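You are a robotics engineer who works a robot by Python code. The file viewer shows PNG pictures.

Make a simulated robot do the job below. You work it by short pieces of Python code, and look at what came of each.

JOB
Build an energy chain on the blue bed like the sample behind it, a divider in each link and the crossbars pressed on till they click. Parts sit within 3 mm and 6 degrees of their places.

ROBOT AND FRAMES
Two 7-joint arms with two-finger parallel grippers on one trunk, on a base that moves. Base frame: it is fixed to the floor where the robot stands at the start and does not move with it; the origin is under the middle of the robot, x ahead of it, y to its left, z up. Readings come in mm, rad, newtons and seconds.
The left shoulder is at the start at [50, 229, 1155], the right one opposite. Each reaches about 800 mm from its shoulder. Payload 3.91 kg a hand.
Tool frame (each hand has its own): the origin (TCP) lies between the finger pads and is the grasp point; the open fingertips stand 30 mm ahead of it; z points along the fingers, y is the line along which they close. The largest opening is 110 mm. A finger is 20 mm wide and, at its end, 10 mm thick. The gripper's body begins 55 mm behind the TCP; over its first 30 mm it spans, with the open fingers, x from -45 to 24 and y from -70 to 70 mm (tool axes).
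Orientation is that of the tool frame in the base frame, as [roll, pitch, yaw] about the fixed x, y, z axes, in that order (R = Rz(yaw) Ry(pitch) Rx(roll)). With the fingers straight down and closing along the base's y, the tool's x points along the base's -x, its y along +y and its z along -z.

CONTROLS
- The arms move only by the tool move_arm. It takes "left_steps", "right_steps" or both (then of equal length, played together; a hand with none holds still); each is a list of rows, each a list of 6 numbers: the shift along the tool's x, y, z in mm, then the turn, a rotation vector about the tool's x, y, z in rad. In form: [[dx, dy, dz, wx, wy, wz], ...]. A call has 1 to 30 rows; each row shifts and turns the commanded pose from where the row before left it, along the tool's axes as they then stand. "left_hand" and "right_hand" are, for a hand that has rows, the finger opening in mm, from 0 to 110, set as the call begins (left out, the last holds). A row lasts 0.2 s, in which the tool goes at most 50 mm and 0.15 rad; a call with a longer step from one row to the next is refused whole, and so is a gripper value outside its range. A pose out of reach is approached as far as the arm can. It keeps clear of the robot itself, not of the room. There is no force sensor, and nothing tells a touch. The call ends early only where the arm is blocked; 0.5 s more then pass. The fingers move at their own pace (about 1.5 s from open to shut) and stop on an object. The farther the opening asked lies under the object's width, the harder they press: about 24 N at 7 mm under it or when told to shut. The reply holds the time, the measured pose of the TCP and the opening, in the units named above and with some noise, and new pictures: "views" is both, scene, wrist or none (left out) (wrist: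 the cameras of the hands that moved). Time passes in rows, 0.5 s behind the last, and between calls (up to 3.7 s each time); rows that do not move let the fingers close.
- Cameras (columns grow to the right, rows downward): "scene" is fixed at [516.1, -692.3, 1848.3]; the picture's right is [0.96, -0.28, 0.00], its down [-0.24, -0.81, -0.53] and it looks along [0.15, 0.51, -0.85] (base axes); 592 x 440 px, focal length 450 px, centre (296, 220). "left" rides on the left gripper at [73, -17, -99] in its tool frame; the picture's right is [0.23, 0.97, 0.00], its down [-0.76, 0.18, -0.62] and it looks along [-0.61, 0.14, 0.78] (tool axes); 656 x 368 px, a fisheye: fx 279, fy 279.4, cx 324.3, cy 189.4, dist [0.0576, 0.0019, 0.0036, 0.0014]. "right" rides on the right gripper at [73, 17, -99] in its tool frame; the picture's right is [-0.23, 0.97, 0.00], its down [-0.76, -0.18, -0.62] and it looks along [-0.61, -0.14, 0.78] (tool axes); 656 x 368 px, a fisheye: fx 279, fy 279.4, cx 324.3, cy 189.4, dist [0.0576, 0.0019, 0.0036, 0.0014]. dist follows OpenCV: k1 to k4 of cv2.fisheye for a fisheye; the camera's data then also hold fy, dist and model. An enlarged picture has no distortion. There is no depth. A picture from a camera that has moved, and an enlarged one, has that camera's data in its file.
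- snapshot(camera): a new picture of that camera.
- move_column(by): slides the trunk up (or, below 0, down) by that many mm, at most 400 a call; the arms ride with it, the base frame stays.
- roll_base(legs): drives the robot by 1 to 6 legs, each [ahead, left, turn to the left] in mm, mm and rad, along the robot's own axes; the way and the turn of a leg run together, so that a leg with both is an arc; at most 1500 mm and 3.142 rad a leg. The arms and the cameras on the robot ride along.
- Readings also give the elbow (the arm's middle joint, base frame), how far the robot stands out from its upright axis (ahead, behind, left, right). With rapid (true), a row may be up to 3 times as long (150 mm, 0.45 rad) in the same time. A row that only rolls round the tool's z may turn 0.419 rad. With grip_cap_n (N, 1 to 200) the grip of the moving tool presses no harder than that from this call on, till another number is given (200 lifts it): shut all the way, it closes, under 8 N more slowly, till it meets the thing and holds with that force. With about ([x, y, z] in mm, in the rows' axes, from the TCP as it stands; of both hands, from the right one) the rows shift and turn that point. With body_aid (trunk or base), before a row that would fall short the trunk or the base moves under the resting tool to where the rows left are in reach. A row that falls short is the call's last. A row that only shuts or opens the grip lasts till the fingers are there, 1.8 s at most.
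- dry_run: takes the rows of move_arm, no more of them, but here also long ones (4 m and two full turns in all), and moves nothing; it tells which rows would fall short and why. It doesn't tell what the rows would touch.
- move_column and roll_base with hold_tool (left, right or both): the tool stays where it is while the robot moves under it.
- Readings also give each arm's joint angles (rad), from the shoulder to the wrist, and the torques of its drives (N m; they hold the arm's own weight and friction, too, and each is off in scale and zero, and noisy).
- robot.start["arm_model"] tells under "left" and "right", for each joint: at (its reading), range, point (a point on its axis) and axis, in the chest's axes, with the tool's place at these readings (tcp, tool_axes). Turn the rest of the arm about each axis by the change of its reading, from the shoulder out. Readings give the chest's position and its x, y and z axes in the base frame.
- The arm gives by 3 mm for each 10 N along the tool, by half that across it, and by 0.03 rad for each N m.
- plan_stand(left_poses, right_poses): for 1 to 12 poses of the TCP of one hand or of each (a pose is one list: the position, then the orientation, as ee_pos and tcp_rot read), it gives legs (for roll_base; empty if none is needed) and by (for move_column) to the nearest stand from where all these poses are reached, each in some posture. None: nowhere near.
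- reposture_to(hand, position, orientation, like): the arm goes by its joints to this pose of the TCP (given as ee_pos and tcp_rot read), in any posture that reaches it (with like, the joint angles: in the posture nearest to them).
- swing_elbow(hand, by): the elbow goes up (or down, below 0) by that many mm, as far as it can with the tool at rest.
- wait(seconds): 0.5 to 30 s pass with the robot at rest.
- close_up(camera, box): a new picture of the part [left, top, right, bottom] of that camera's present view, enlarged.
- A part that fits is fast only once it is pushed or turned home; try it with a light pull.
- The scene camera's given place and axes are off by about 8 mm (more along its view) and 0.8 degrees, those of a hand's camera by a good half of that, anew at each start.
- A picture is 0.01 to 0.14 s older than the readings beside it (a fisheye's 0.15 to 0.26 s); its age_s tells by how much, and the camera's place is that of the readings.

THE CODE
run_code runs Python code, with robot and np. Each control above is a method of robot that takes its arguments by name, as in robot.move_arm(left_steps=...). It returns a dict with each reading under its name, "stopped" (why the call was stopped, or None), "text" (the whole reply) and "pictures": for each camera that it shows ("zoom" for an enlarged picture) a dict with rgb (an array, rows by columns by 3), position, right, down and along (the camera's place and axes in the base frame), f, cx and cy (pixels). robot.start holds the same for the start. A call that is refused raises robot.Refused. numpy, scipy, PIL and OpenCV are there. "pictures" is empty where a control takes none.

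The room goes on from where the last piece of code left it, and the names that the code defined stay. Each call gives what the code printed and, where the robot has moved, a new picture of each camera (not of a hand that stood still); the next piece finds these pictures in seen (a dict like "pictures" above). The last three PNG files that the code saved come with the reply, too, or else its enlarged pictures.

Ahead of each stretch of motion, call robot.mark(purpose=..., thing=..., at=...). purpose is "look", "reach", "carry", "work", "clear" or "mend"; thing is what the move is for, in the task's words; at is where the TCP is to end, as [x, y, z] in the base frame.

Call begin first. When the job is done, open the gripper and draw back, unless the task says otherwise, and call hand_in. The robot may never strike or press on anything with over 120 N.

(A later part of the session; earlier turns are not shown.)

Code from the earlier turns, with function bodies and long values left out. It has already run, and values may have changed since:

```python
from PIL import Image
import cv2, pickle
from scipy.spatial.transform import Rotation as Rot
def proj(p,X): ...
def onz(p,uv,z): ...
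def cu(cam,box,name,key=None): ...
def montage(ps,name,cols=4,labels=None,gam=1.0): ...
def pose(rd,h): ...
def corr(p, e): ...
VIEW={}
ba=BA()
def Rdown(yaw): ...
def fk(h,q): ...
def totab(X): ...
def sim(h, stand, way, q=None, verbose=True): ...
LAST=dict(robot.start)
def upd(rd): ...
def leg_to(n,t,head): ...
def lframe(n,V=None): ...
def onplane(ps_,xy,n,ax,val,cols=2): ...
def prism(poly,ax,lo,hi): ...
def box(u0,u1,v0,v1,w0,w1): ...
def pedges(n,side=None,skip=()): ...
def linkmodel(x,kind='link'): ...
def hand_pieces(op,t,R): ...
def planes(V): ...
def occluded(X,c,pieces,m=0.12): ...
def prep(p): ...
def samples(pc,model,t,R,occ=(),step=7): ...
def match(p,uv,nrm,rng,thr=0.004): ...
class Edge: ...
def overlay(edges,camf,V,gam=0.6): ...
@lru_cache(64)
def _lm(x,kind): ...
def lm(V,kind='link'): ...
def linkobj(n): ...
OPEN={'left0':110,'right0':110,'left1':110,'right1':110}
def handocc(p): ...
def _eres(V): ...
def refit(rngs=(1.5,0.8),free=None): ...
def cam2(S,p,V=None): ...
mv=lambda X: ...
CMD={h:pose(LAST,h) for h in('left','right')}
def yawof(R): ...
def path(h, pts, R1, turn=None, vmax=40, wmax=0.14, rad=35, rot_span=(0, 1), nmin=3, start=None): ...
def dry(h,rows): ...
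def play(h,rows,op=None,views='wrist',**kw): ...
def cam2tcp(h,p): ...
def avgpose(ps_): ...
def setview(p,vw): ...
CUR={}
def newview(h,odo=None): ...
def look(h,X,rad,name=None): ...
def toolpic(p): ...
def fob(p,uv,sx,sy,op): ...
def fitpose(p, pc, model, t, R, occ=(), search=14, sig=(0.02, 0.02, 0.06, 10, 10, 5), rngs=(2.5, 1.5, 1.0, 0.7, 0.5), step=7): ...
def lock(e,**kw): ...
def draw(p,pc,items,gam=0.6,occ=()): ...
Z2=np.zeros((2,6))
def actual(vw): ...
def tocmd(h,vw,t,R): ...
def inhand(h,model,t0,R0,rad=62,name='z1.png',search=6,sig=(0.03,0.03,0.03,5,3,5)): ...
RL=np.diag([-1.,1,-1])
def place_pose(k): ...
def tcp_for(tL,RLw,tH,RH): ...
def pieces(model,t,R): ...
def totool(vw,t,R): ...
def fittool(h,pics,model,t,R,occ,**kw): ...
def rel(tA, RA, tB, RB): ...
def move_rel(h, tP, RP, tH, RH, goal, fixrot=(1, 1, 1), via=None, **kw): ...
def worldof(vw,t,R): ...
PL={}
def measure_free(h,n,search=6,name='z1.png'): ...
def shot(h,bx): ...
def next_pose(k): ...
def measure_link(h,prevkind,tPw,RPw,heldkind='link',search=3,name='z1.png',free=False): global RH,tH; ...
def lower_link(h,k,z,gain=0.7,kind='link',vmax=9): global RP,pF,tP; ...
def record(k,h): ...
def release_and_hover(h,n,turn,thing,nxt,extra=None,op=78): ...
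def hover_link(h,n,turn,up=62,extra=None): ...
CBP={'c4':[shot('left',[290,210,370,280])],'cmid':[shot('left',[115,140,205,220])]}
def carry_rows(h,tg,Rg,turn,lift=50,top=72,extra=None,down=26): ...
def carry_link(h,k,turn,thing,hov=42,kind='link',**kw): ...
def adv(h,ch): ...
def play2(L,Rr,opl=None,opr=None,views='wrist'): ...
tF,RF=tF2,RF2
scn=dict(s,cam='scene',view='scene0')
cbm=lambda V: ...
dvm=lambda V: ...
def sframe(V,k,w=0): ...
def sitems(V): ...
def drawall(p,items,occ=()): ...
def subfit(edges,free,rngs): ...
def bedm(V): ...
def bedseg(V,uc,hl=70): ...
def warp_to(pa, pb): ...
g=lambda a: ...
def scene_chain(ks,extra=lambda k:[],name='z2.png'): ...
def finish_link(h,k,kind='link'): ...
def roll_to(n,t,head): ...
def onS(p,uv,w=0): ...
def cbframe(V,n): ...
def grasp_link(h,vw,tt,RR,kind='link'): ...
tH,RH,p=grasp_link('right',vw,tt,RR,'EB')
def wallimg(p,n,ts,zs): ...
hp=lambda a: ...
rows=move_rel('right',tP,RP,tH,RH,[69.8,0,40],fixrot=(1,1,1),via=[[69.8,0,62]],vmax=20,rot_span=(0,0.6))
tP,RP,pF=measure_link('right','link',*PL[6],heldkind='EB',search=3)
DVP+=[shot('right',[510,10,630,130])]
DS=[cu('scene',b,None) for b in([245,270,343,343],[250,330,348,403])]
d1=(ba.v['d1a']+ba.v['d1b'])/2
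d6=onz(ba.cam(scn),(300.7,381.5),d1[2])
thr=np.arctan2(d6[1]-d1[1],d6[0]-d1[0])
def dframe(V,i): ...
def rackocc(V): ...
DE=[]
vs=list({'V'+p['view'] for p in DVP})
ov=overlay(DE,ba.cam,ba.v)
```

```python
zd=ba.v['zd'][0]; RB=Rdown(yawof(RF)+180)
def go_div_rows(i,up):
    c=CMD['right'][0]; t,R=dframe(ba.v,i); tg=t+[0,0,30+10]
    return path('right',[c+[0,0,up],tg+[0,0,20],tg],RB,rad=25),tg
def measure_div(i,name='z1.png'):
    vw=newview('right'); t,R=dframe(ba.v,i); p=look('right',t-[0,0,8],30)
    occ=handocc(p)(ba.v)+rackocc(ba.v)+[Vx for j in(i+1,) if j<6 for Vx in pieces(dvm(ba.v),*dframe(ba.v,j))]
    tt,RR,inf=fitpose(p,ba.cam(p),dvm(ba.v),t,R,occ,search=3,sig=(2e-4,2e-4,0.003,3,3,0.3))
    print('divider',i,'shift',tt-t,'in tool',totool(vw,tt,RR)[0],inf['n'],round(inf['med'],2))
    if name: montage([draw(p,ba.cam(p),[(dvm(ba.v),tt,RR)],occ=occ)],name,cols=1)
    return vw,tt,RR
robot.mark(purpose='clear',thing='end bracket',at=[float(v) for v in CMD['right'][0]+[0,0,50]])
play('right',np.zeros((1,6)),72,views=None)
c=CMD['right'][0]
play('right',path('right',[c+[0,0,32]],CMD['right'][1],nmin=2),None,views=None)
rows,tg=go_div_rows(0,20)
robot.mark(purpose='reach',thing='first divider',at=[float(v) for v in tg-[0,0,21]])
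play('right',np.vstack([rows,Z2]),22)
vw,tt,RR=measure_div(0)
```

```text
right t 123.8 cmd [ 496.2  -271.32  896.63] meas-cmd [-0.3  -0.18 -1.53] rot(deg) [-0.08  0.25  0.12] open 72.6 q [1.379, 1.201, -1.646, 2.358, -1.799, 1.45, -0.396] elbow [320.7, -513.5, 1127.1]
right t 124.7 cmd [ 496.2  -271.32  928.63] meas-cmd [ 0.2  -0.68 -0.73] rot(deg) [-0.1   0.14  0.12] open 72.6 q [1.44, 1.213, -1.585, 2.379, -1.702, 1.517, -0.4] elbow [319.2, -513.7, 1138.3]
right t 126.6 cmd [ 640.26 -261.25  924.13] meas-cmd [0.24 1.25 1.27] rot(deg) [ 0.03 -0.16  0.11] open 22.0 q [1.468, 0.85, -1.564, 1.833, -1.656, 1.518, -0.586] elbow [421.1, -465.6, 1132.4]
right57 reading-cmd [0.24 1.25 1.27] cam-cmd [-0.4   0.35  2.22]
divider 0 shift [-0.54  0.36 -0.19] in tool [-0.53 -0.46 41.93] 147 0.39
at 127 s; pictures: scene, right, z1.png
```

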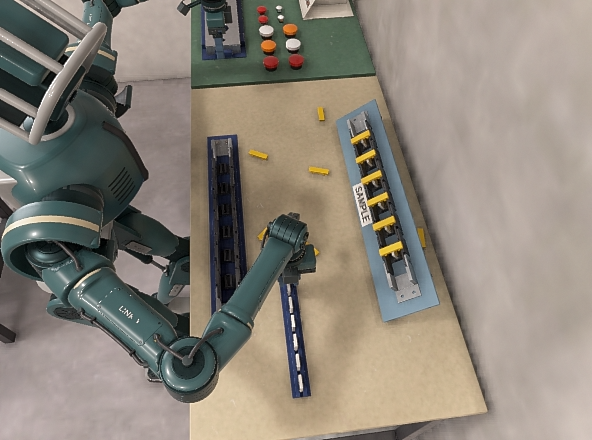

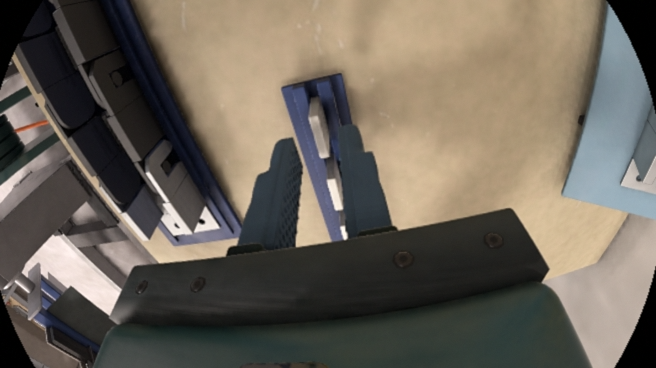

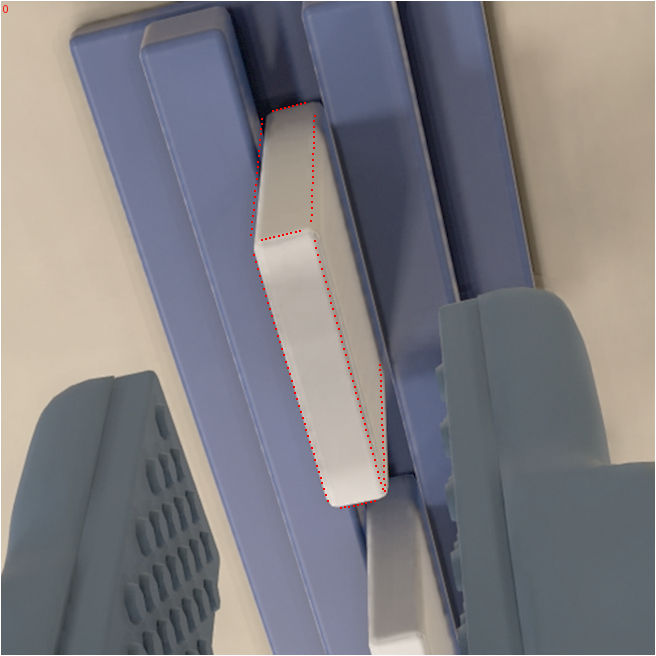

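```python
def grasp_div(vw,tt,RR):
    tg,Rg=tocmd('right',vw,tt+[0,0,19],RB); c=CMD['right'][0]
    tg[:2]=c[:2]+0.7*(tg[:2]-c[:2])
    play('right',path('right',[tg],CMD['right'][1],vmax=12),None,views=None)
    play('right',np.zeros((1,6)),0,views=None)
def held_div(name=None,free=False):
    global tD,RD
    vw=CUR['right']['view']; t,R=VIEW[vw]
    p=look('right',t+R@[3,0,36],27); q=toolpic(p); pc=corr(q,ba.v['Eright'])
    op=max(OPEN[vw],5.0)
    occ=[box(-10.3,10.3,s_*(op/2),s_*(op/2+10.5),8,30.3) for s_ in(1,-1)]+hand_pieces(op,np.zeros(3),np.eye(3))[1::2]
    m=[(dvm(ba.v)[0][0],pedges(4))]
    tD,RD,inf=fitpose(q,pc,m,tD,RD,occ,search=2,sig=(2e-4,0.01,2e-4,2,0.1,1.5))
    print('held divider',tD,'pitch',np.degrees(Rot.from_matrix(RL.T@RD).as_rotvec())[1].round(2),inf['n'],round(inf['med'],2),inf['sd'][3:])
    return draw(q,pc,[(m,tD,RD)],occ=occ)
grasp_div(vw,tt,RR)
vw=newview('right'); tD,RD=np.array([0,0,19.]),RL.copy()
im1=held_div()
def carry_div(k,hov=16,up=56):
    t,R=PL[k]; c=CMD['right'][0]
    tg=t+[0,0,hov+30+tD[2]]-RB@[tD[0],0,0]
    rows=path('right',[c+[0,0,up],np.r_[tg[:2],c[2]+up],tg],RB,rad=22)
    robot.mark(purpose='carry',thing='divider for link %d'%k,at=[float(v) for v in tg-[0,0,hov-3]])
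    txt=dry('right',rows)
    if 'every row is in reach' not in txt: print(txt); return
    play('right',np.vstack([rows,Z2]))
def measure_socket(k,name='z1.png',search=3):
    vw=newview('right'); im=held_div()
    t,R=PL[k]; p=look('right',t+R@[-8,0,20],50); t0_,R0_=totool(vw,t,R)
    occ=hand_pieces(OPEN[vw],np.zeros(3),np.eye(3))+pieces(dvm(ba.v),tD,RD)
    for j in(k-1,k+1): occ+=pieces(lm(ba.v,'FB' if j==0 else 'EB' if j==7 else 'link'),t0_+R0_@[70*(j-k),0,0],R0_)
    tP,RP,inf,qs,pcs=fittool('right',[p],lm(ba.v),t0_,R0_,occ,search=search,sig=(2e-4,2e-4,0.01,4,4,2))
    print('link shift',tP-t0_,inf['n'],round(inf['med'],2),'DIVIDER foot in link frame',RP.T@(tD+RD@[0,0,-30]-tP),rel(tP,RP,tD,RD)[1])
    if name: montage([draw(qs[0],pcs[0],[(lm(ba.v),tP,RP)],occ=occ),im],name,cols=2)
    return tP,RP
carry_div(1)
tP,RP=measure_socket(1)
montage([im1],'z2.png',cols=1)
```

```text
right t 127.5 cmd [ 639.94 -261.55  901.2 ] meas-cmd [-0.94  0.85  1.8 ] rot(deg) [ 0.03 -0.16  0.11] open 22.0 q [1.424, 0.85, -1.583, 1.824, -1.696, 1.475, -0.588] elbow [419.6, -463.7, 1124.9]
right t 128.3 cmd [ 639.94 -261.55  901.2 ] meas-cmd [-0.74  0.75  1.8 ] rot(deg) [ 0.03 -0.16  0.11] open 5.0 q [1.424, 0.85, -1.583, 1.824, -1.698, 1.475, -0.588] elbow [419.6, -463.7, 1124.9]
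right58 reading-cmd [-0.74  0.75  1.8 ] cam-cmd [-0.18 -0.01  1.64]
held divider [ 1.12  0.26 16.69] pitch 0.15 110 0.12 [0.54 0.18 1.13]
right t 131.8 cmd [566.09 141.24 918.66] meas-cmd [-0.99 -2.14 -1.16] rot(deg) [ 0.03 -0.16  0.11] open 5.0 q [1.464, -0.269, -1.642, 1.464, -1.67, 1.518, 0.171] elbow [547.6, -160.2, 1126.8]
right59 reading-cmd [-0.99 -2.14 -1.16] cam-cmd [-0.87 -2.21  0.06]
held divider [11.17  3.66 -4.04] pitch -3.59 109 0.26 [0.54 0.17 1.1 ]
link shift [-0.57 -0.23 -0.49] 354 0.35 DIVIDER foot in link frame [-6.5   3.36 35.78] [ 0.11 -3.49  0.2 ]
at 132 s; pictures: scene, right, z1.png, z2.png
```

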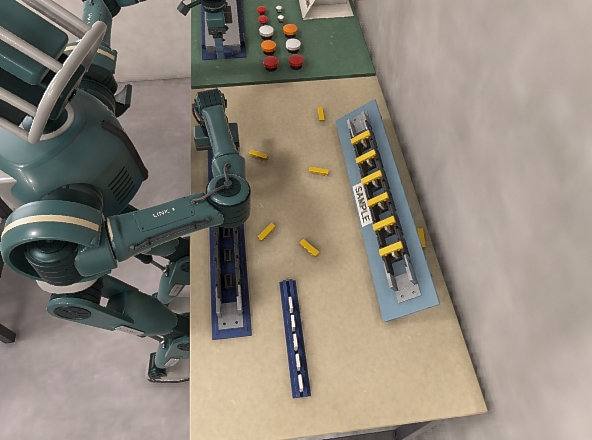

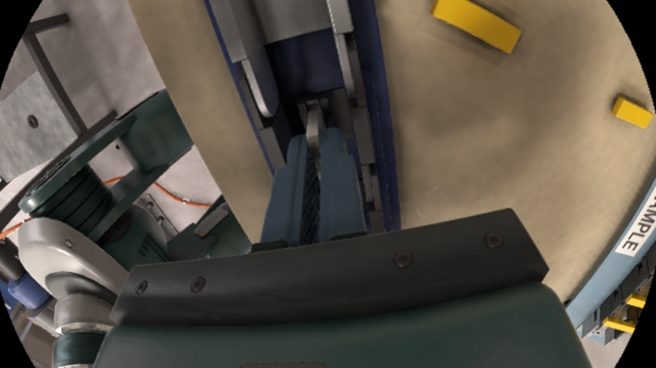

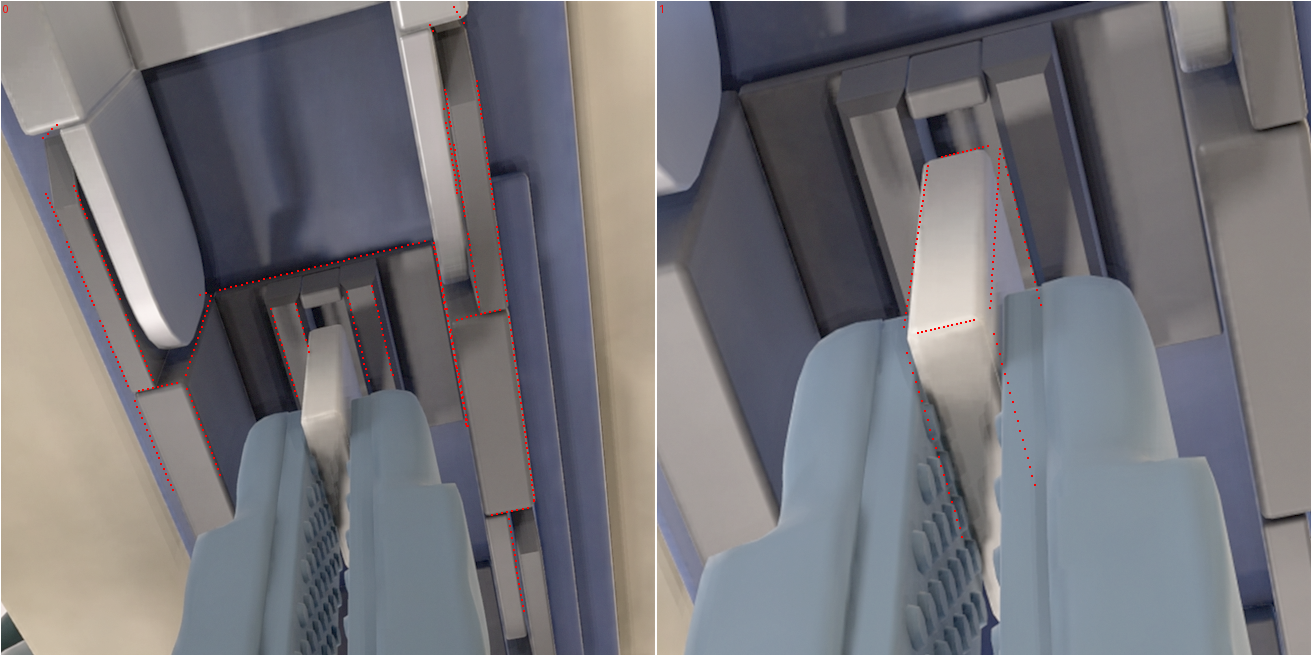

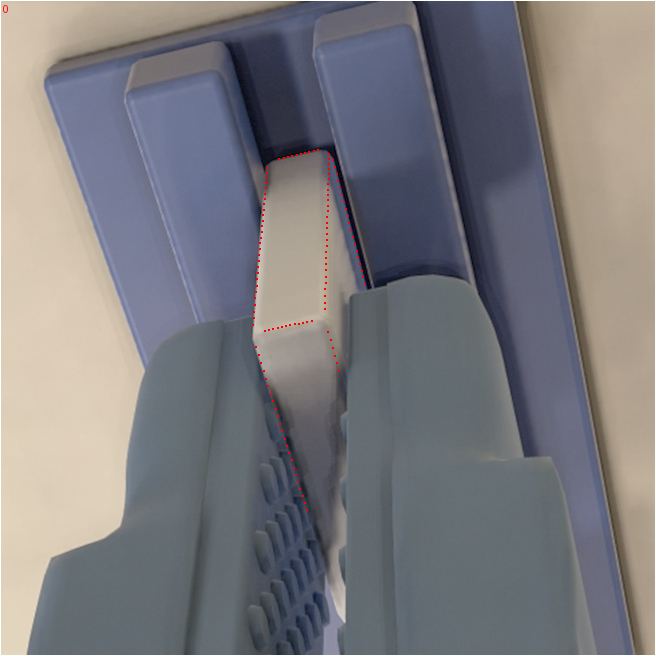

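```python
def held_div(name=None):
    global tD,RD
    vw=CUR['right']['view']; t,R=VIEW[vw]
    p=look('right',t+R@[3,0,36],27); q=toolpic(p); pc=corr(q,ba.v['Eright'])
    op=max(OPEN[vw],5.0)
    occ=[box(-10.3,10.3,s_*(op/2-0.3),s_*(op/2+10.5),8,30.3) for s_ in(1,-1)]+hand_pieces(op,np.zeros(3),np.eye(3))[1::2]
    m=[(dvm(ba.v)[0][0],pedges(4))]
    tD,RD,inf=fitpose(q,pc,m,np.array([0,-0.15,ZD]),RL,occ,search=2,sig=(1e-5,0.01,1e-5,2,0.05,0.003),rngs=(1.0,0.7,0.5))
    print('held divider',tD,'pitch',np.degrees(Rot.from_matrix(RL.T@RD).as_rotvec())[1].round(2),inf['n'],round(inf['med'],2))
    return draw(q,pc,[(m,tD,RD)],occ=occ)
ZD=19.2
tP,RP=measure_socket(1)
```

```text
right60 reading-cmd [-0.99 -2.14 -1.16] cam-cmd [-0.87 -2.21  0.06]
held divider [-0.04 -0.11 19.2 ] pitch 0.64 92 0.35
link shift [-0.56 -0.23 -0.5 ] 354 0.34 DIVIDER foot in link frame [ 2.48 -0.34 12.44] [0.11 0.74 0.19]
at 132 s; pictures: z1.png
```

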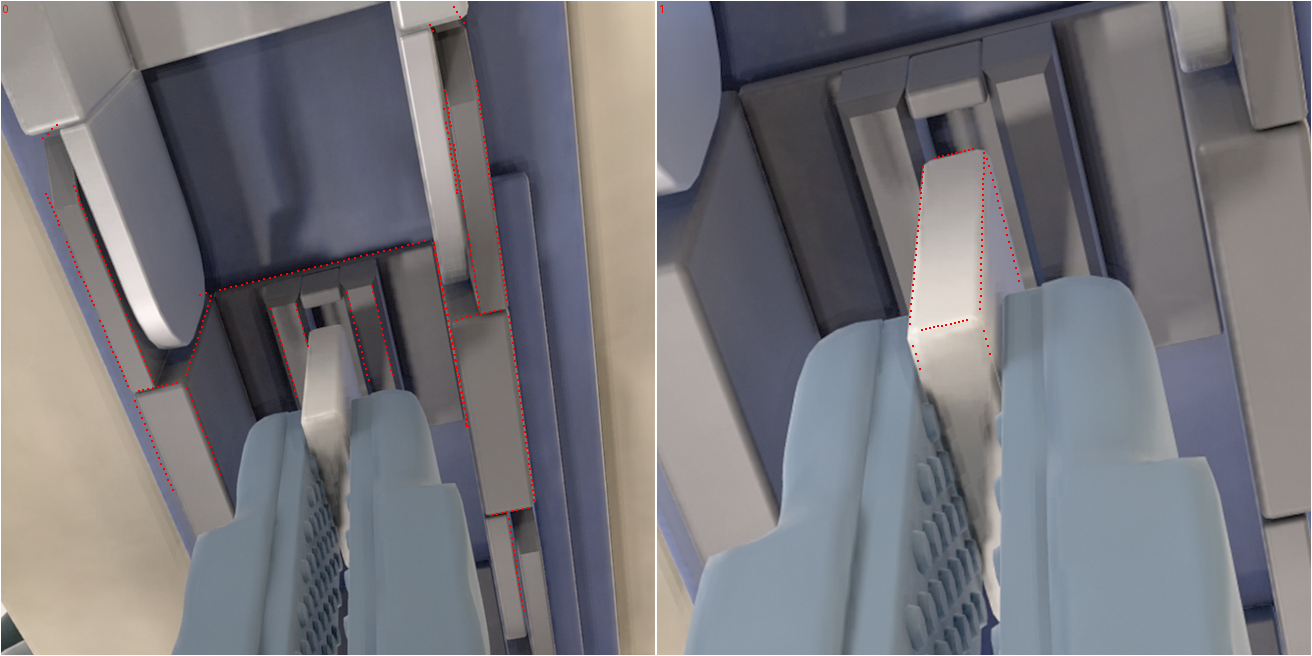

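```python
def foot(): return RP.T@(tD+RD@[0,0,-30]-tP)
def step_link(d,nmin=1,**kw):
    # shift the tool by d in the link's axes
    tc,Rcm=CMD['right']; return path('right',[tc+RF@np.array(d,float)],Rcm,nmin=nmin,**kw)
f=foot()
play('right',np.vstack([step_link([-0.75*f[0],-0.4*f[1],0]),Z2]))
tP,RP=measure_socket(1)
pS=look('right',PL[1][0]+RF@[-14,0,10],14)
vw=CUR['right']['view']; tw,Rw=worldof(vw,tP,RP); pc=ba.cam(pS)
im=(255*(pS['rgb']/255.)**0.6).astype(np.uint8)
for u in(-17,-15,-14):
  for v in(-3,3):
    for w,cl in((3,(0,0,255)),(9,(0,255,0)),(11,(255,0,0))):
        x,y=proj(pc,tw+Rw@[u,v,w])[0]; cv2.circle(im,(int(x),int(y)),2,cl,-1)
Image.fromarray(im).save('z2.png')
```

```text
right t 132.5 cmd [566.53 143.05 918.66] meas-cmd [-1.23 -2.85 -0.76] rot(deg) [ 0.03 -0.16 -0.01] open 5.0 q [1.464, -0.276, -1.641, 1.456, -1.67, 1.518, 0.168] elbow [545.4, -157.7, 1126.2]
right61 reading-cmd [-1.23 -2.85 -0.76] cam-cmd [-0.55 -0.91 -1.45]
held divider [-0.05 -0.12 19.2 ] pitch 0.65 92 0.31
link shift [ 0.01 -0.52 -0.1 ] 339 0.34 DIVIDER foot in link frame [ 0.96  0.12 12.29] [0.17 0.69 0.14]
at 133 s; pictures: scene, z1.png, z2.png
```

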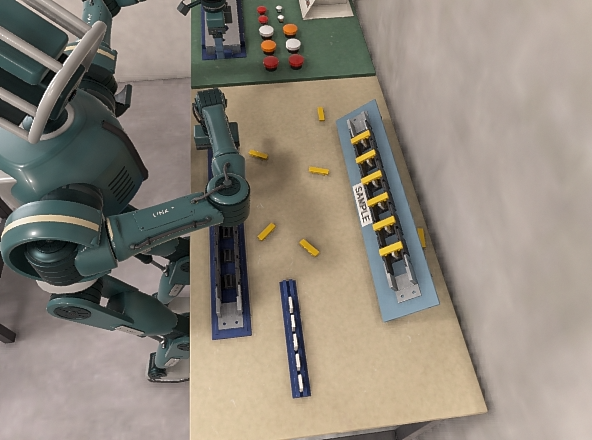

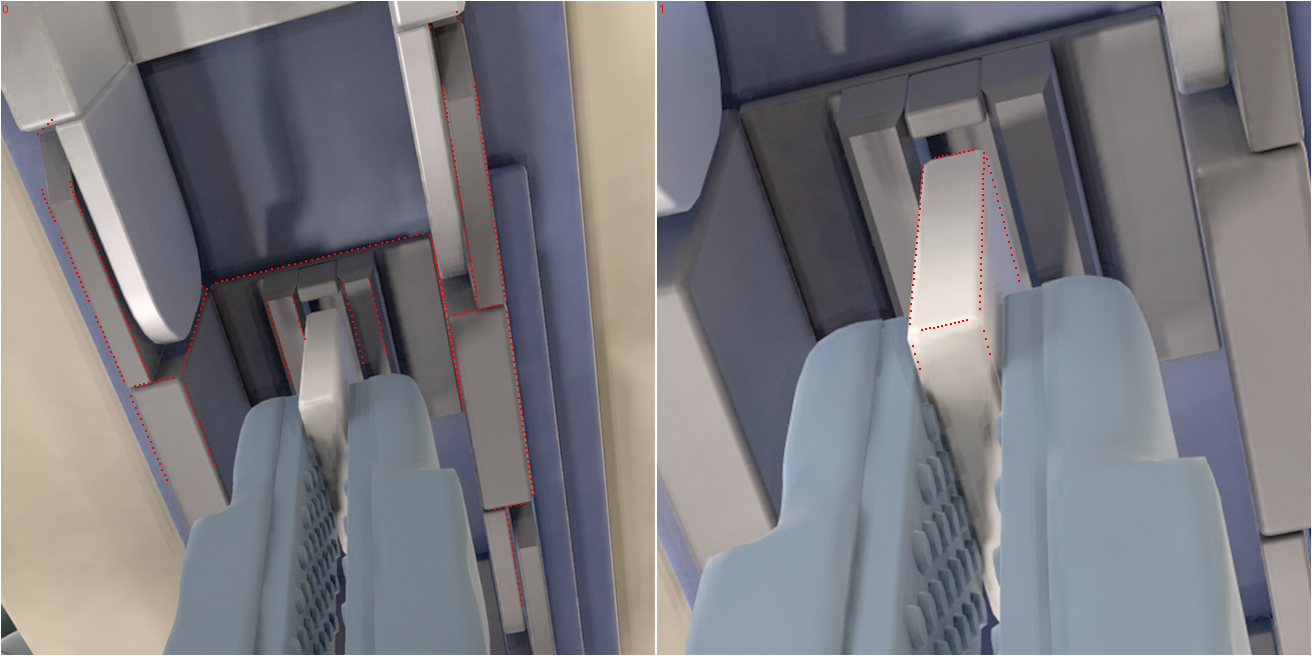

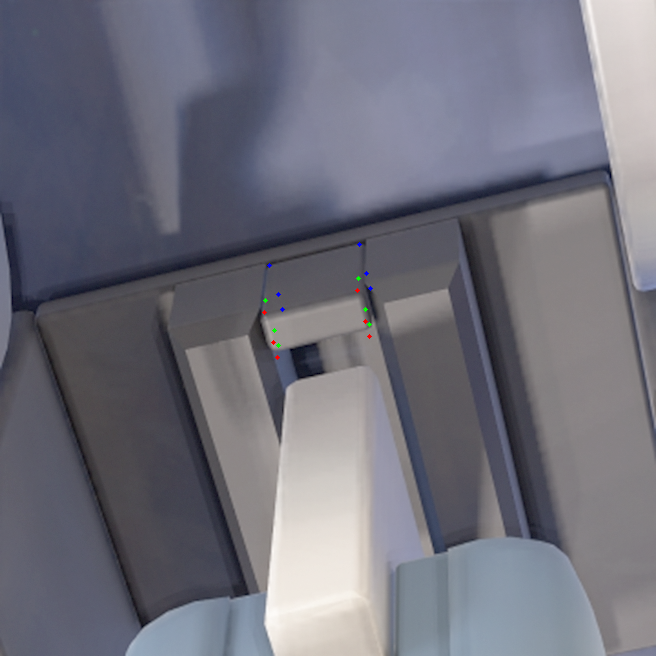

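```python
f=foot(); tc,Rcm=CMD['right']
g=RF@[-0.85*f[0],-0.4*f[1],0]
play('right',np.vstack([path('right',[tc+g,tc+g+[0,0,8.5-f[2]]],Rcm,nmin=3,rad=0.3,vmax=2),Z2]))
tP,RP=measure_socket(1)
```

```text
right t 133.6 cmd [566.62 143.86 914.87] meas-cmd [-0.72  0.54  2.43] rot(deg) [ 0.14 -0.18  0.1 ] open 5.0 q [1.461, -0.283, -1.644, 1.447, -1.672, 1.513, 0.166] elbow [544.3, -154.2, 1125.5]
right62 reading-cmd [-0.72  0.54  2.43] cam-cmd [-0.13 -1.14  1.52]
held divider [-0.06 -0.13 19.2 ] pitch 0.63 91 0.3
link shift [ 0.6   0.24 -0.92] 319 0.32 DIVIDER foot in link frame [-1.05 -0.53 10.76] [0.14 0.86 0.15]
at 134 s; pictures: scene, z1.png
```

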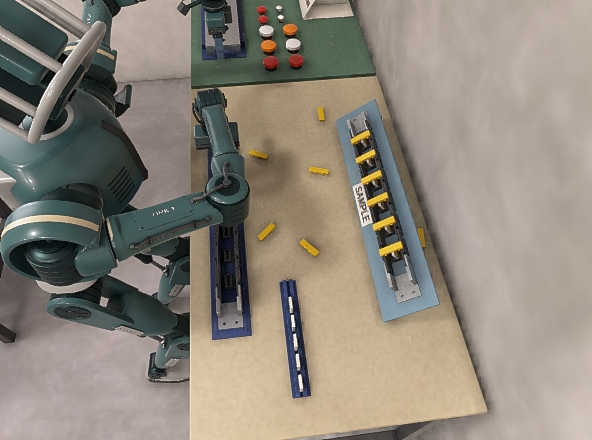

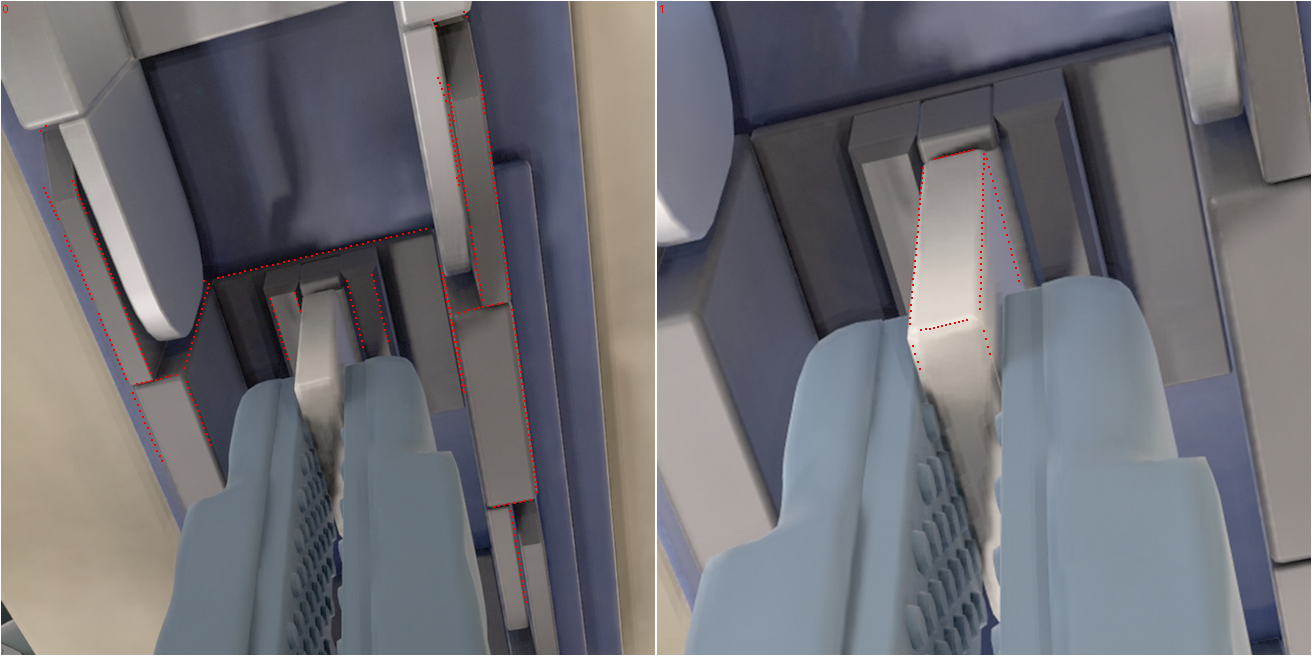

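```python
tc,Rcm=CMD['right']; g=RF@[0.7,0.2,0]
rows=np.vstack([path('right',[tc+g+[0,0,1.3]],Rcm,nmin=2),Z2[:1],path('right',[tc+g+[0,0,-0.5]],Rcm,nmin=1,start=(tc+g+[0,0,1.3],Rcm)),Z2])
play('right',rows)
tP,RP=measure_socket(1)
```

```text
right t 134.9 cmd [566.7  143.14 914.37] meas-cmd [-0.8   1.26  2.93] rot(deg) [ 0.14 -0.18  0.1 ] open 5.0 q [1.461, -0.283, -1.644, 1.447, -1.672, 1.513, 0.168] elbow [544.3, -154.2, 1125.5]
right63 reading-cmd [-0.8   1.26  2.93] cam-cmd [-0.21 -0.42  2.  ]
held divider [-0.07 -0.13 19.2 ] pitch 0.64 92 0.29
link shift [ 0.54  0.26 -0.9 ] 319 0.34 DIVIDER foot in link frame [-1.12 -0.52 10.77] [0.18 0.87 0.14]
at 135 s; pictures: scene, z1.png
```

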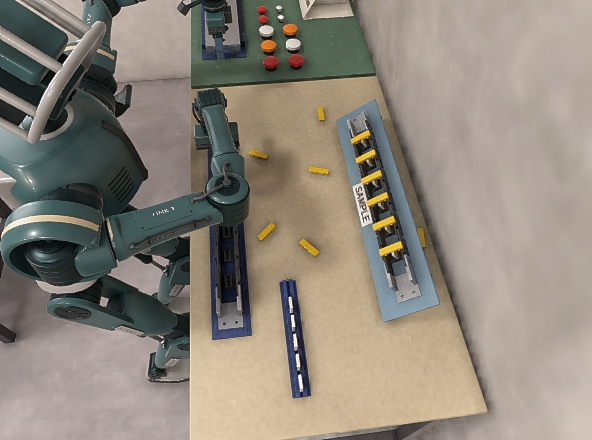

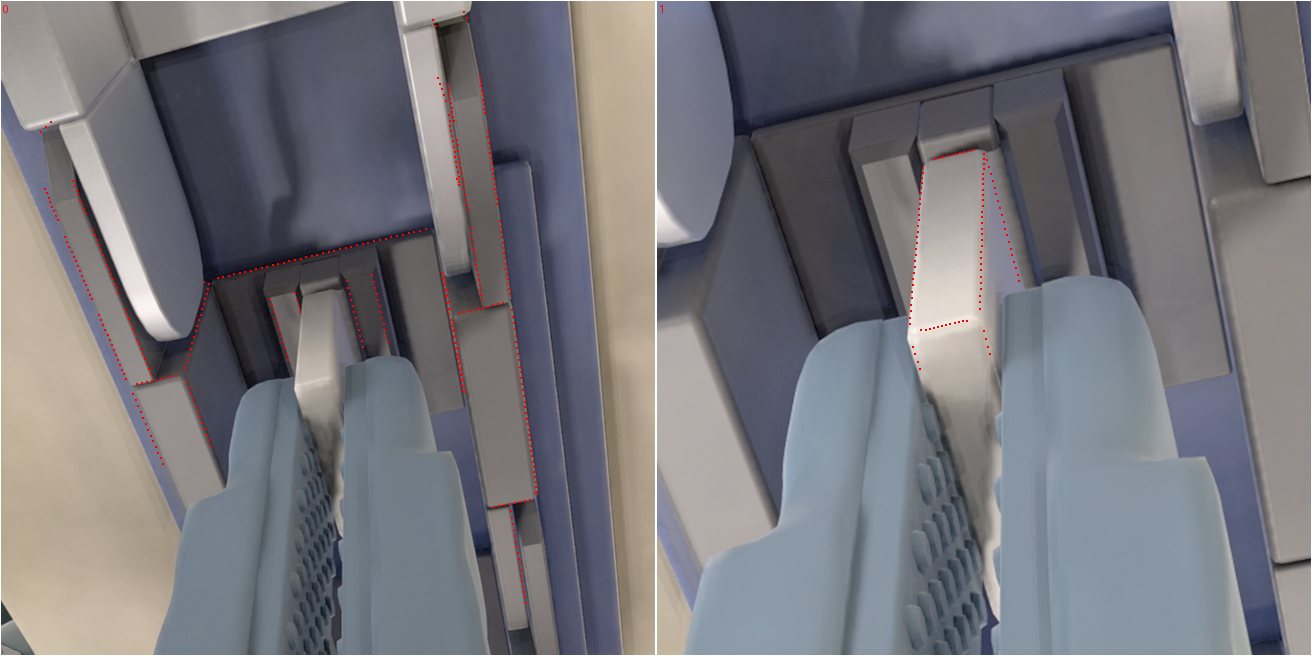

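```python
tc,Rcm=CMD['right']; g=RF@[1.7,0.2,0]
play('right',np.vstack([path('right',[tc+g+[0,0,0.6]],Rcm,nmin=3),Z2]))
tP,RP=measure_socket(1)
```

```text
right t 136.1 cmd [566.62 141.43 914.97] meas-cmd [-1.82 -0.73 -1.07] rot(deg) [ 0.14 -0.18  0.1 ] open 5.0 q [1.459, -0.274, -1.648, 1.459, -1.676, 1.511, 0.171] elbow [545.0, -160.7, 1125.4]
right64 reading-cmd [-1.82 -0.73 -1.07] cam-cmd [-1.74 -0.68 -1.2 ]
held divider [ 0.5   0.13 19.2 ] pitch 1.55 99 0.19
link shift [ 0.47 -0.71 -2.41] 289 0.45 DIVIDER foot in link frame [ 0.86 -0.15  6.28] [0.18 1.7  0.17]
at 136 s; pictures: scene, z1.png
```

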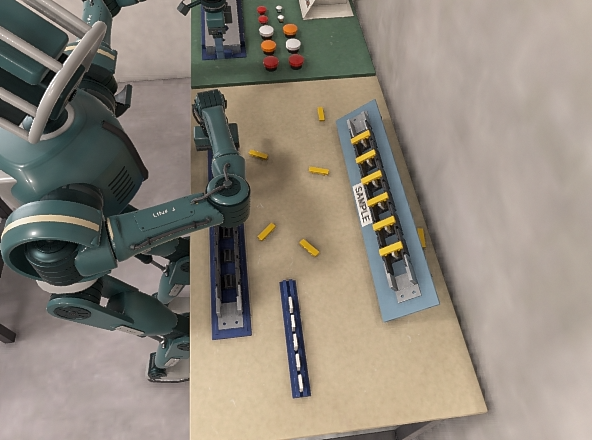

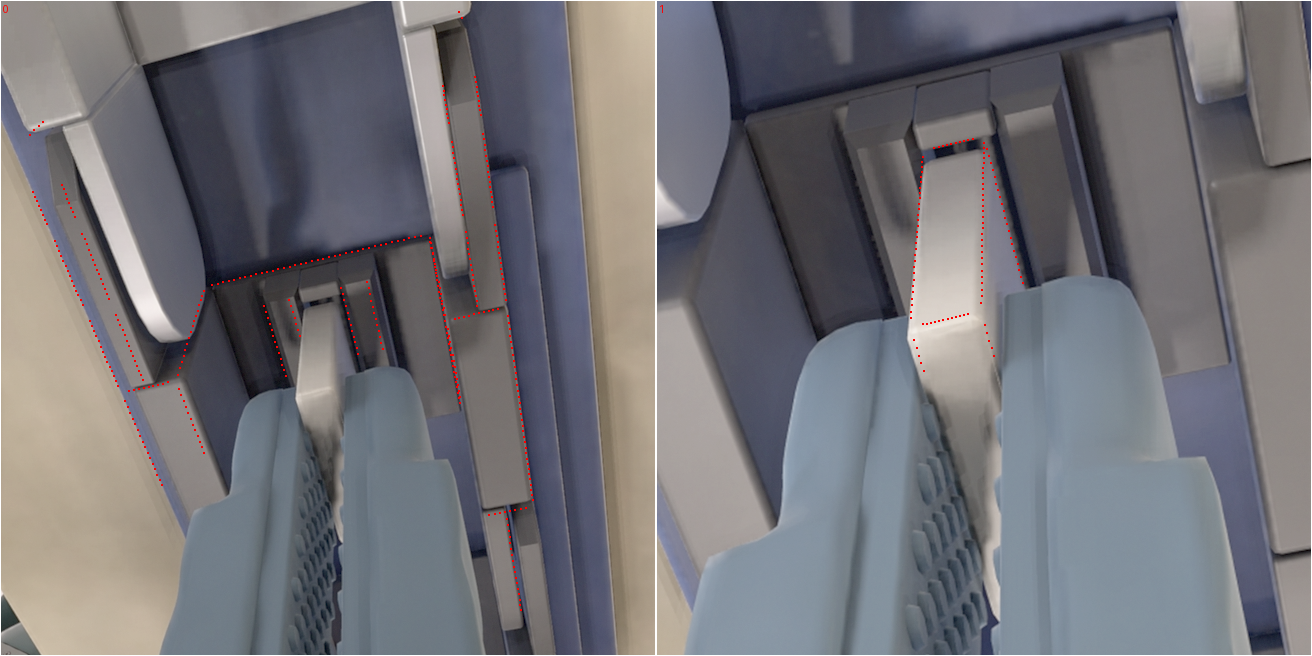

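```python
robot.mark(purpose='work',thing='first divider',at=[566.,142.,908.])
tc,Rcm=CMD['right']
play('right',np.vstack([path('right',[np.r_[(tc+RF@[-0.8,0,0])[:2],905.5]],Rcm,vmax=4),Z2]))
print(LAST['right_ee_pos'],LAST['right_joint torques'])
tP,RP=measure_socket(1,search=2)
```

```text
right t 137.1 cmd [566.75 142.21 905.5 ] meas-cmd [-1.95  0.19  1.4 ] rot(deg) [-0.08 -0.14 -0.01] open 5.0 q [1.449, -0.279, -1.662, 1.447, -1.682, 1.503, 0.166] elbow [547.0, -155.9, 1118.5]
[564.8, 142.4, 906.9] [8.4, -2.21, 5.03, 0.93, -0.13, -0.35, 0.05]
right65 reading-cmd [-1.95  0.19  1.4 ] cam-cmd [-1.32 -1.12  1.75]
held divider [ 0.11 -0.13 19.2 ] pitch -1.27 88 0.46
link shift [ 0.21 -0.88 -1.45] 291 0.57 DIVIDER foot in link frame [ 1.57 -0.15  0.47] [ 0.17 -1.3   0.13]
at 137 s; pictures: scene, right, z1.png
```

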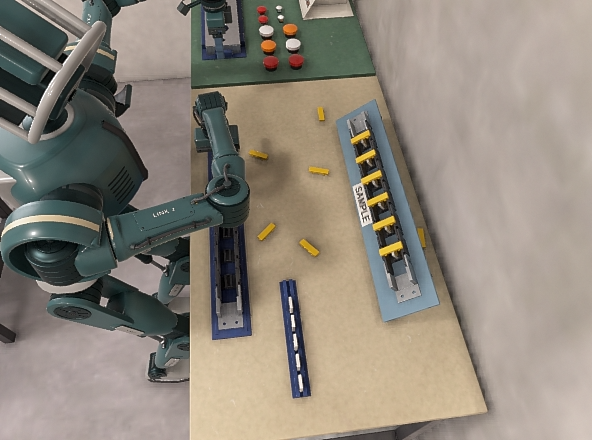

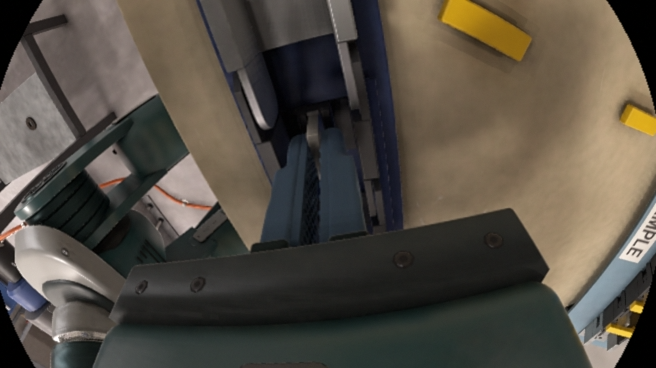

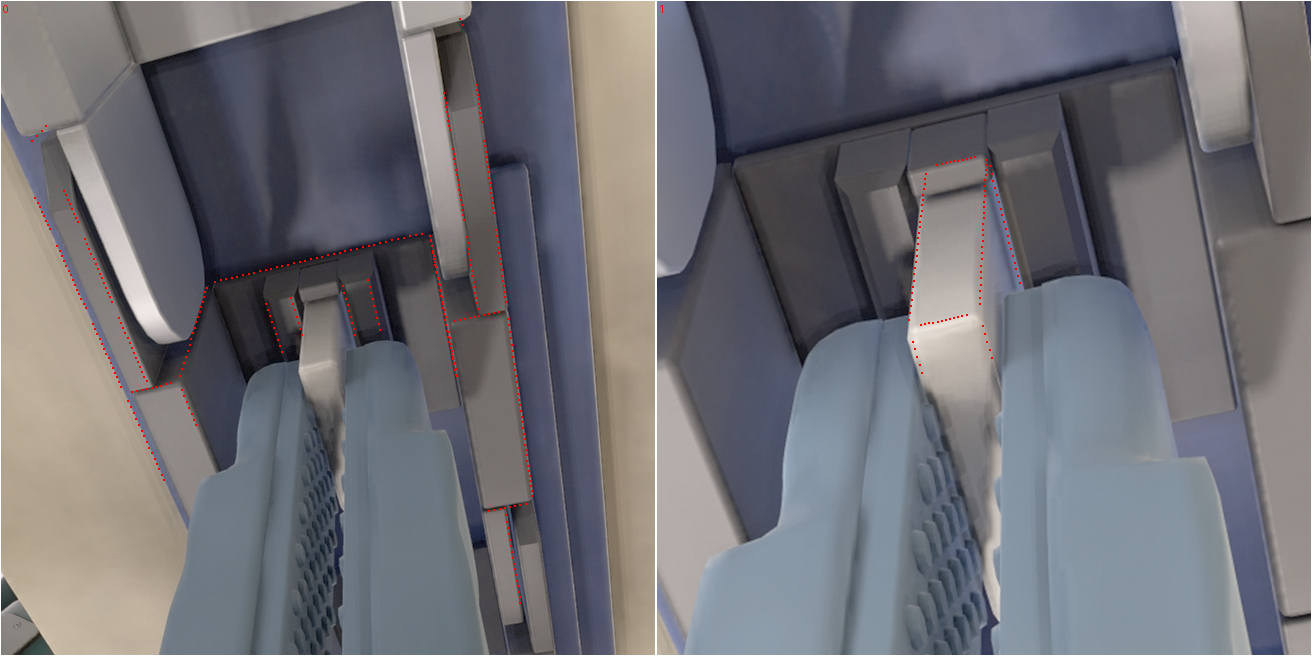

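```python
CBP['c4'].append(shot('right',[435,0,540,75]))
pA=look('right',PL[1][0]+RF@[-12,0,20],30)
tc,Rcm=CMD['right']
play('right',np.vstack([path('right',[tc+[0,0,-3]],Rcm,nmin=2),Z2]))
print(LAST['right_ee_pos'],LAST['right_joint torques'])
vw=newview('right'); pB=look('right',PL[1][0]+RF@[-12,0,20],30)
def diffpic(pa,pb,name):
    g=lambda a:(255*(a/255)**0.6).astype(np.uint8); A=pa['rgb'].mean(2); B=warp_to(pa,pb).mean(2)
    Image.fromarray(np.dstack([g(A),g(B),g(B)])).save(name)
diffpic(pA,pB,'z1.png')
```

```text
right t 138.0 cmd [566.75 142.21 902.5 ] meas-cmd [-1.85  0.39  4.4 ] rot(deg) [-0.15 -0.18 -0.01] open 5.0 q [1.447, -0.284, -1.662, 1.44, -1.681, 1.504, 0.164] elbow [546.1, -156.9, 1116.9]
[564.9, 142.6, 906.9] [7.11, -1.86, 3.71, 0.82, -0.28, -1.21, 0.08]
right66 reading-cmd [-1.85  0.39  4.4 ] cam-cmd [-0.78 -1.77  4.5 ]
at 138 s; pictures: scene, z1.png
```

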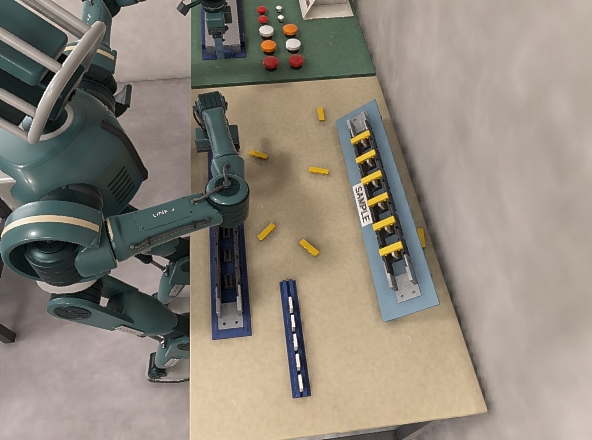

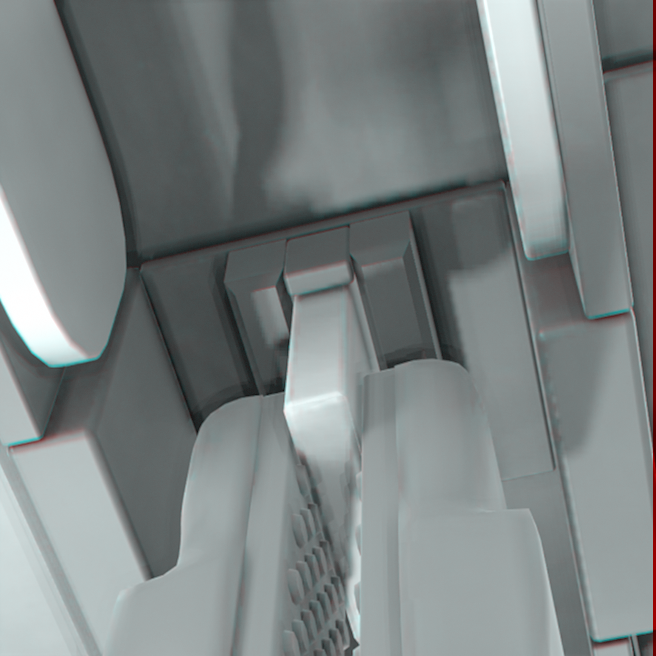

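```python
def release_div_and_go(i,k):
    robot.mark(purpose='clear',thing='divider in link %d'%k,at=[float(v) for v in CMD['right'][0]+[0,0,40]])
    play('right',np.zeros((1,6)),13,views=None)
    c=CMD['right'][0]; t,R=dframe(ba.v,i); tg=t+[0,0,40]
    rows=path('right',[c+[0,0,46],tg+[0,0,22],tg],RB,rad=20)
    robot.mark(purpose='reach',thing='divider for link %d'%(k+1),at=[float(v) for v in tg-[0,0,21]])
    # the fingers widen once they are out of the link
    n0=3; play('right',rows[:n0],None,views=None) if False else None
    play('right',np.vstack([rows,Z2]),None)
    return measure_div(i,name=None)
tc,Rcm=CMD['right']; play('right',path('right',[tc+[0,0,4.4]],Rcm,nmin=1),views=None)
vw,tt,RR=release_div_and_go(1,1)
p=look('scene',PL[1][0]+[0,0,20],50,'z2.png')
```

```text
right t 138.5 cmd [566.75 142.21 906.9 ] meas-cmd [-2.05  0.69  0.  ] rot(deg) [-0.04 -0.26 -0.01] open 5.0 q [1.449, -0.283, -1.662, 1.447, -1.684, 1.503, 0.169] elbow [546.1, -155.2, 1120.0]
right t 139.3 cmd [566.75 142.21 906.9 ] meas-cmd [-2.45  0.29 -0.3 ] rot(deg) [-0.02 -0.09 -0.01] open 12.7 q [1.445, -0.283, -1.663, 1.443, -1.682, 1.499, 0.168] elbow [546.3, -156.9, 1122.9]
right t 142.8 cmd [ 633.01 -304.66  924.13] meas-cmd [-2.61  1.66 -1.13] rot(deg) [ 0.05 -0.04  0.11] open 12.7 q [1.463, 0.963, -1.578, 1.838, -1.656, 1.496, -0.691] elbow [389.7, -483.4, 1137.0]
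right67 reading-cmd [-2.61  1.66 -1.13] cam-cmd [-1.24  0.87 -1.89]
divider 1 shift [-0.26  1.06 -0.08] in tool [ 0.03  1.68 38.57] 93 0.14
at 143 s; pictures: scene, right, z2.png
```

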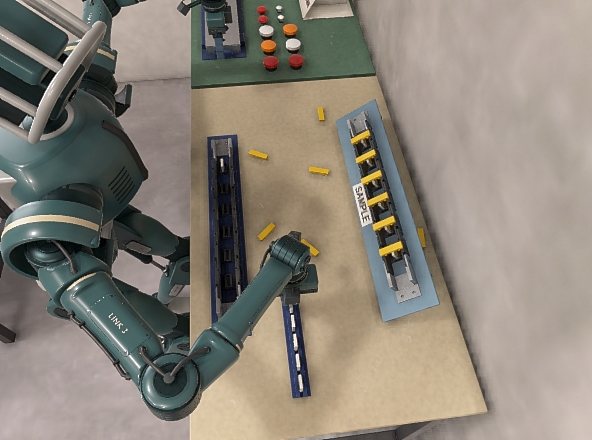

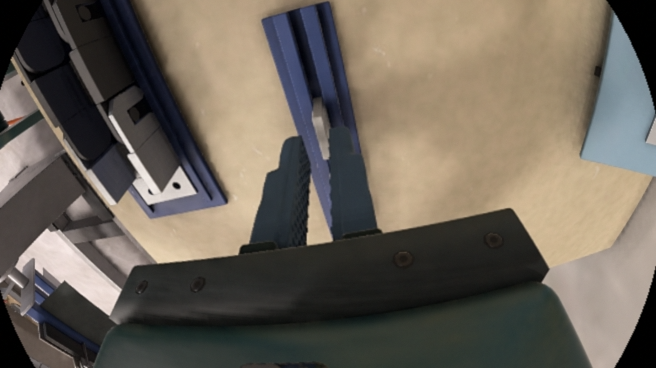

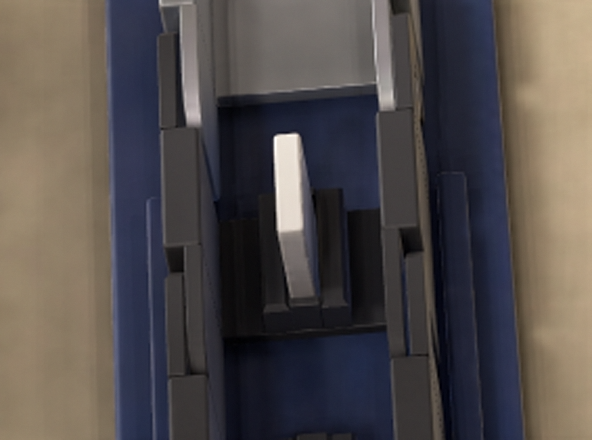

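```python
CMD['right']=(CMD['right'][0]+[-0.8,0,0],CMD['right'][1])
def sockmodel():
    m=list(lm(ba.v)); return m+[(box(-16.95,-14.6,-3.05,3.05,3,11.3),[(2,6),(3,7)])]
def measure_socket(k,name='z1.png',search=2.5,refit_div=True):
    vw=newview('right'); im=held_div() if refit_div else None
    t,R=PL[k]; p=look('right',t+R@[-8,0,20],46); t0_,R0_=totool(vw,t,R)
    occ=hand_pieces(OPEN[vw],np.zeros(3),np.eye(3))+pieces(dvm(ba.v),tD,RD)
    for j in(k-1,k+1): occ+=pieces(lm(ba.v,'FB' if j==0 else 'EB' if j==7 else 'link'),t0_+R0_@[70*(j-k),0,0],R0_)
    tP,RP,inf,qs,pcs=fittool('right',[p],sockmodel(),t0_,R0_,occ,search=search,sig=(1e-4,1e-4,0.005,4,4,0.12),rngs=(1.2,0.8,0.6,0.5))
    print('link shift',tP-t0_,inf['n'],round(inf['med'],2),'DIVIDER foot in link frame',RP.T@(tD+RD@[0,0,-30]-tP))
    if name: montage([draw(qs[0],pcs[0],[(sockmodel(),tP,RP)],occ=occ)]+([im] if im else []),name,cols=2)
    return tP,RP
def stick(h): return actual(CUR[h]['view'])[0]-CMD[h][0]
def take_div(vw,tt,RR):
    global ZD,tD,RD
    tg,Rg=tocmd('right',vw,tt+[0,0,19],RB); tg=tg+0.5*stick('right')
    play('right',path('right',[tg+[0,0,11],tg],CMD['right'][1],vmax=12,rad=3),None,views=None)
    play('right',np.zeros((1,6)),0,views=None)
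    vw=newview('right'); ZD=actual(vw)[0][2]-zd
    held_div()
def insert_div(k):
    global tP,RP
    f=foot(); tc,Rcm=CMD['right']; e=stick('right')
    g=RF@[-f[0],-f[1],0]+0.6*np.r_[e[:2],0]; zc=PL[k][0][2]+30+ZD
    play('right',np.vstack([path('right',[tc+g+[0,0,-1],np.r_[(tc+g)[:2],zc+8.3]],Rcm,nmin=3,rad=0.5,vmax=4),Z2]))
    tP,RP=measure_socket(k,refit_div=False); f=foot()
    return f
def home_div(k,du=0):
    tc,Rcm=CMD['right']; zc=PL[k][0][2]+30+ZD; xy=(tc+RF@[du,0,0])[:2]
    robot.mark(purpose='work',thing='divider in link %d'%k,at=[float(v) for v in np.r_[xy,zc+2]])
    play('right',np.vstack([path('right',[np.r_[xy,zc-1]],Rcm,vmax=4),Z2[:1]]),views=None)
    z=LAST['right_ee_pos'][2]-zc; print('foot height when pressed',round(z,1))
    if z<4: play('right',path('right',[np.r_[xy,zc+2]],Rcm,nmin=1),views=None)
    return z
take_div(vw,tt,RR)
carry_div(2,hov=15.5)
tP,RP=measure_socket(2)
f=insert_div(2)
```

```text
right t 143.8 cmd [ 633.31 -304.24  903.81] meas-cmd [ 0.09  0.74 -0.91] rot(deg) [-0.01 -0.03  0.11] open 12.7 q [1.426, 0.951, -1.593, 1.819, -1.688, 1.457, -0.695] elbow [392.1, -480.9, 1129.1]
right t 144.3 cmd [ 633.31 -304.24  903.81] meas-cmd [-0.01  0.74 -1.01] rot(deg) [-0.01 -0.03  0.11] open 5.1 q [1.426, 0.951, -1.593, 1.819, -1.688, 1.457, -0.695] elbow [392.1, -480.9, 1129.1]
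right68 reading-cmd [-0.01  0.74 -1.01] cam-cmd [-0.28  1.25  0.28]
held divider [-1.08 -0.15 19.31] pitch 0.47 84 0.34
right t 147.7 cmd [554.73  74.71 920.77] meas-cmd [-0.63  1.29  0.43] rot(deg) [-0.01 -0.03  0.11] open 5.1 q [1.501, -0.061, -1.642, 1.726, -1.649, 1.517, 0.223] elbow [553.0, -225.2, 1129.6]
right69 reading-cmd [-0.63  1.29  0.43] cam-cmd [-1.61  0.03  1.24]
held divider [-1.07 -0.12 19.31] pitch 0.51 82 0.38
link shift [-0.33 -0.98  0.01] 387 0.4 DIVIDER foot in link frame [-1.03 -0.35 16.35]
right t 148.8 cmd [554.23  74.03 913.57] meas-cmd [-1.13  0.67  0.53] rot(deg) [-0.01 -0.03  0.11] open 5.1 q [1.489, -0.059, -1.656, 1.728, -1.665, 1.504, 0.227] elbow [553.2, -224.7, 1127.6]
right70 reading-cmd [-1.13  0.67  0.53] cam-cmd [-1.6  -0.03  1.43]
link shift [-0.32 -1.57 -0.64] 373 0.3 DIVIDER foot in link frame [ 0.08 -0.29  8.64]
at 149 s; pictures: scene, right, z1.png
```

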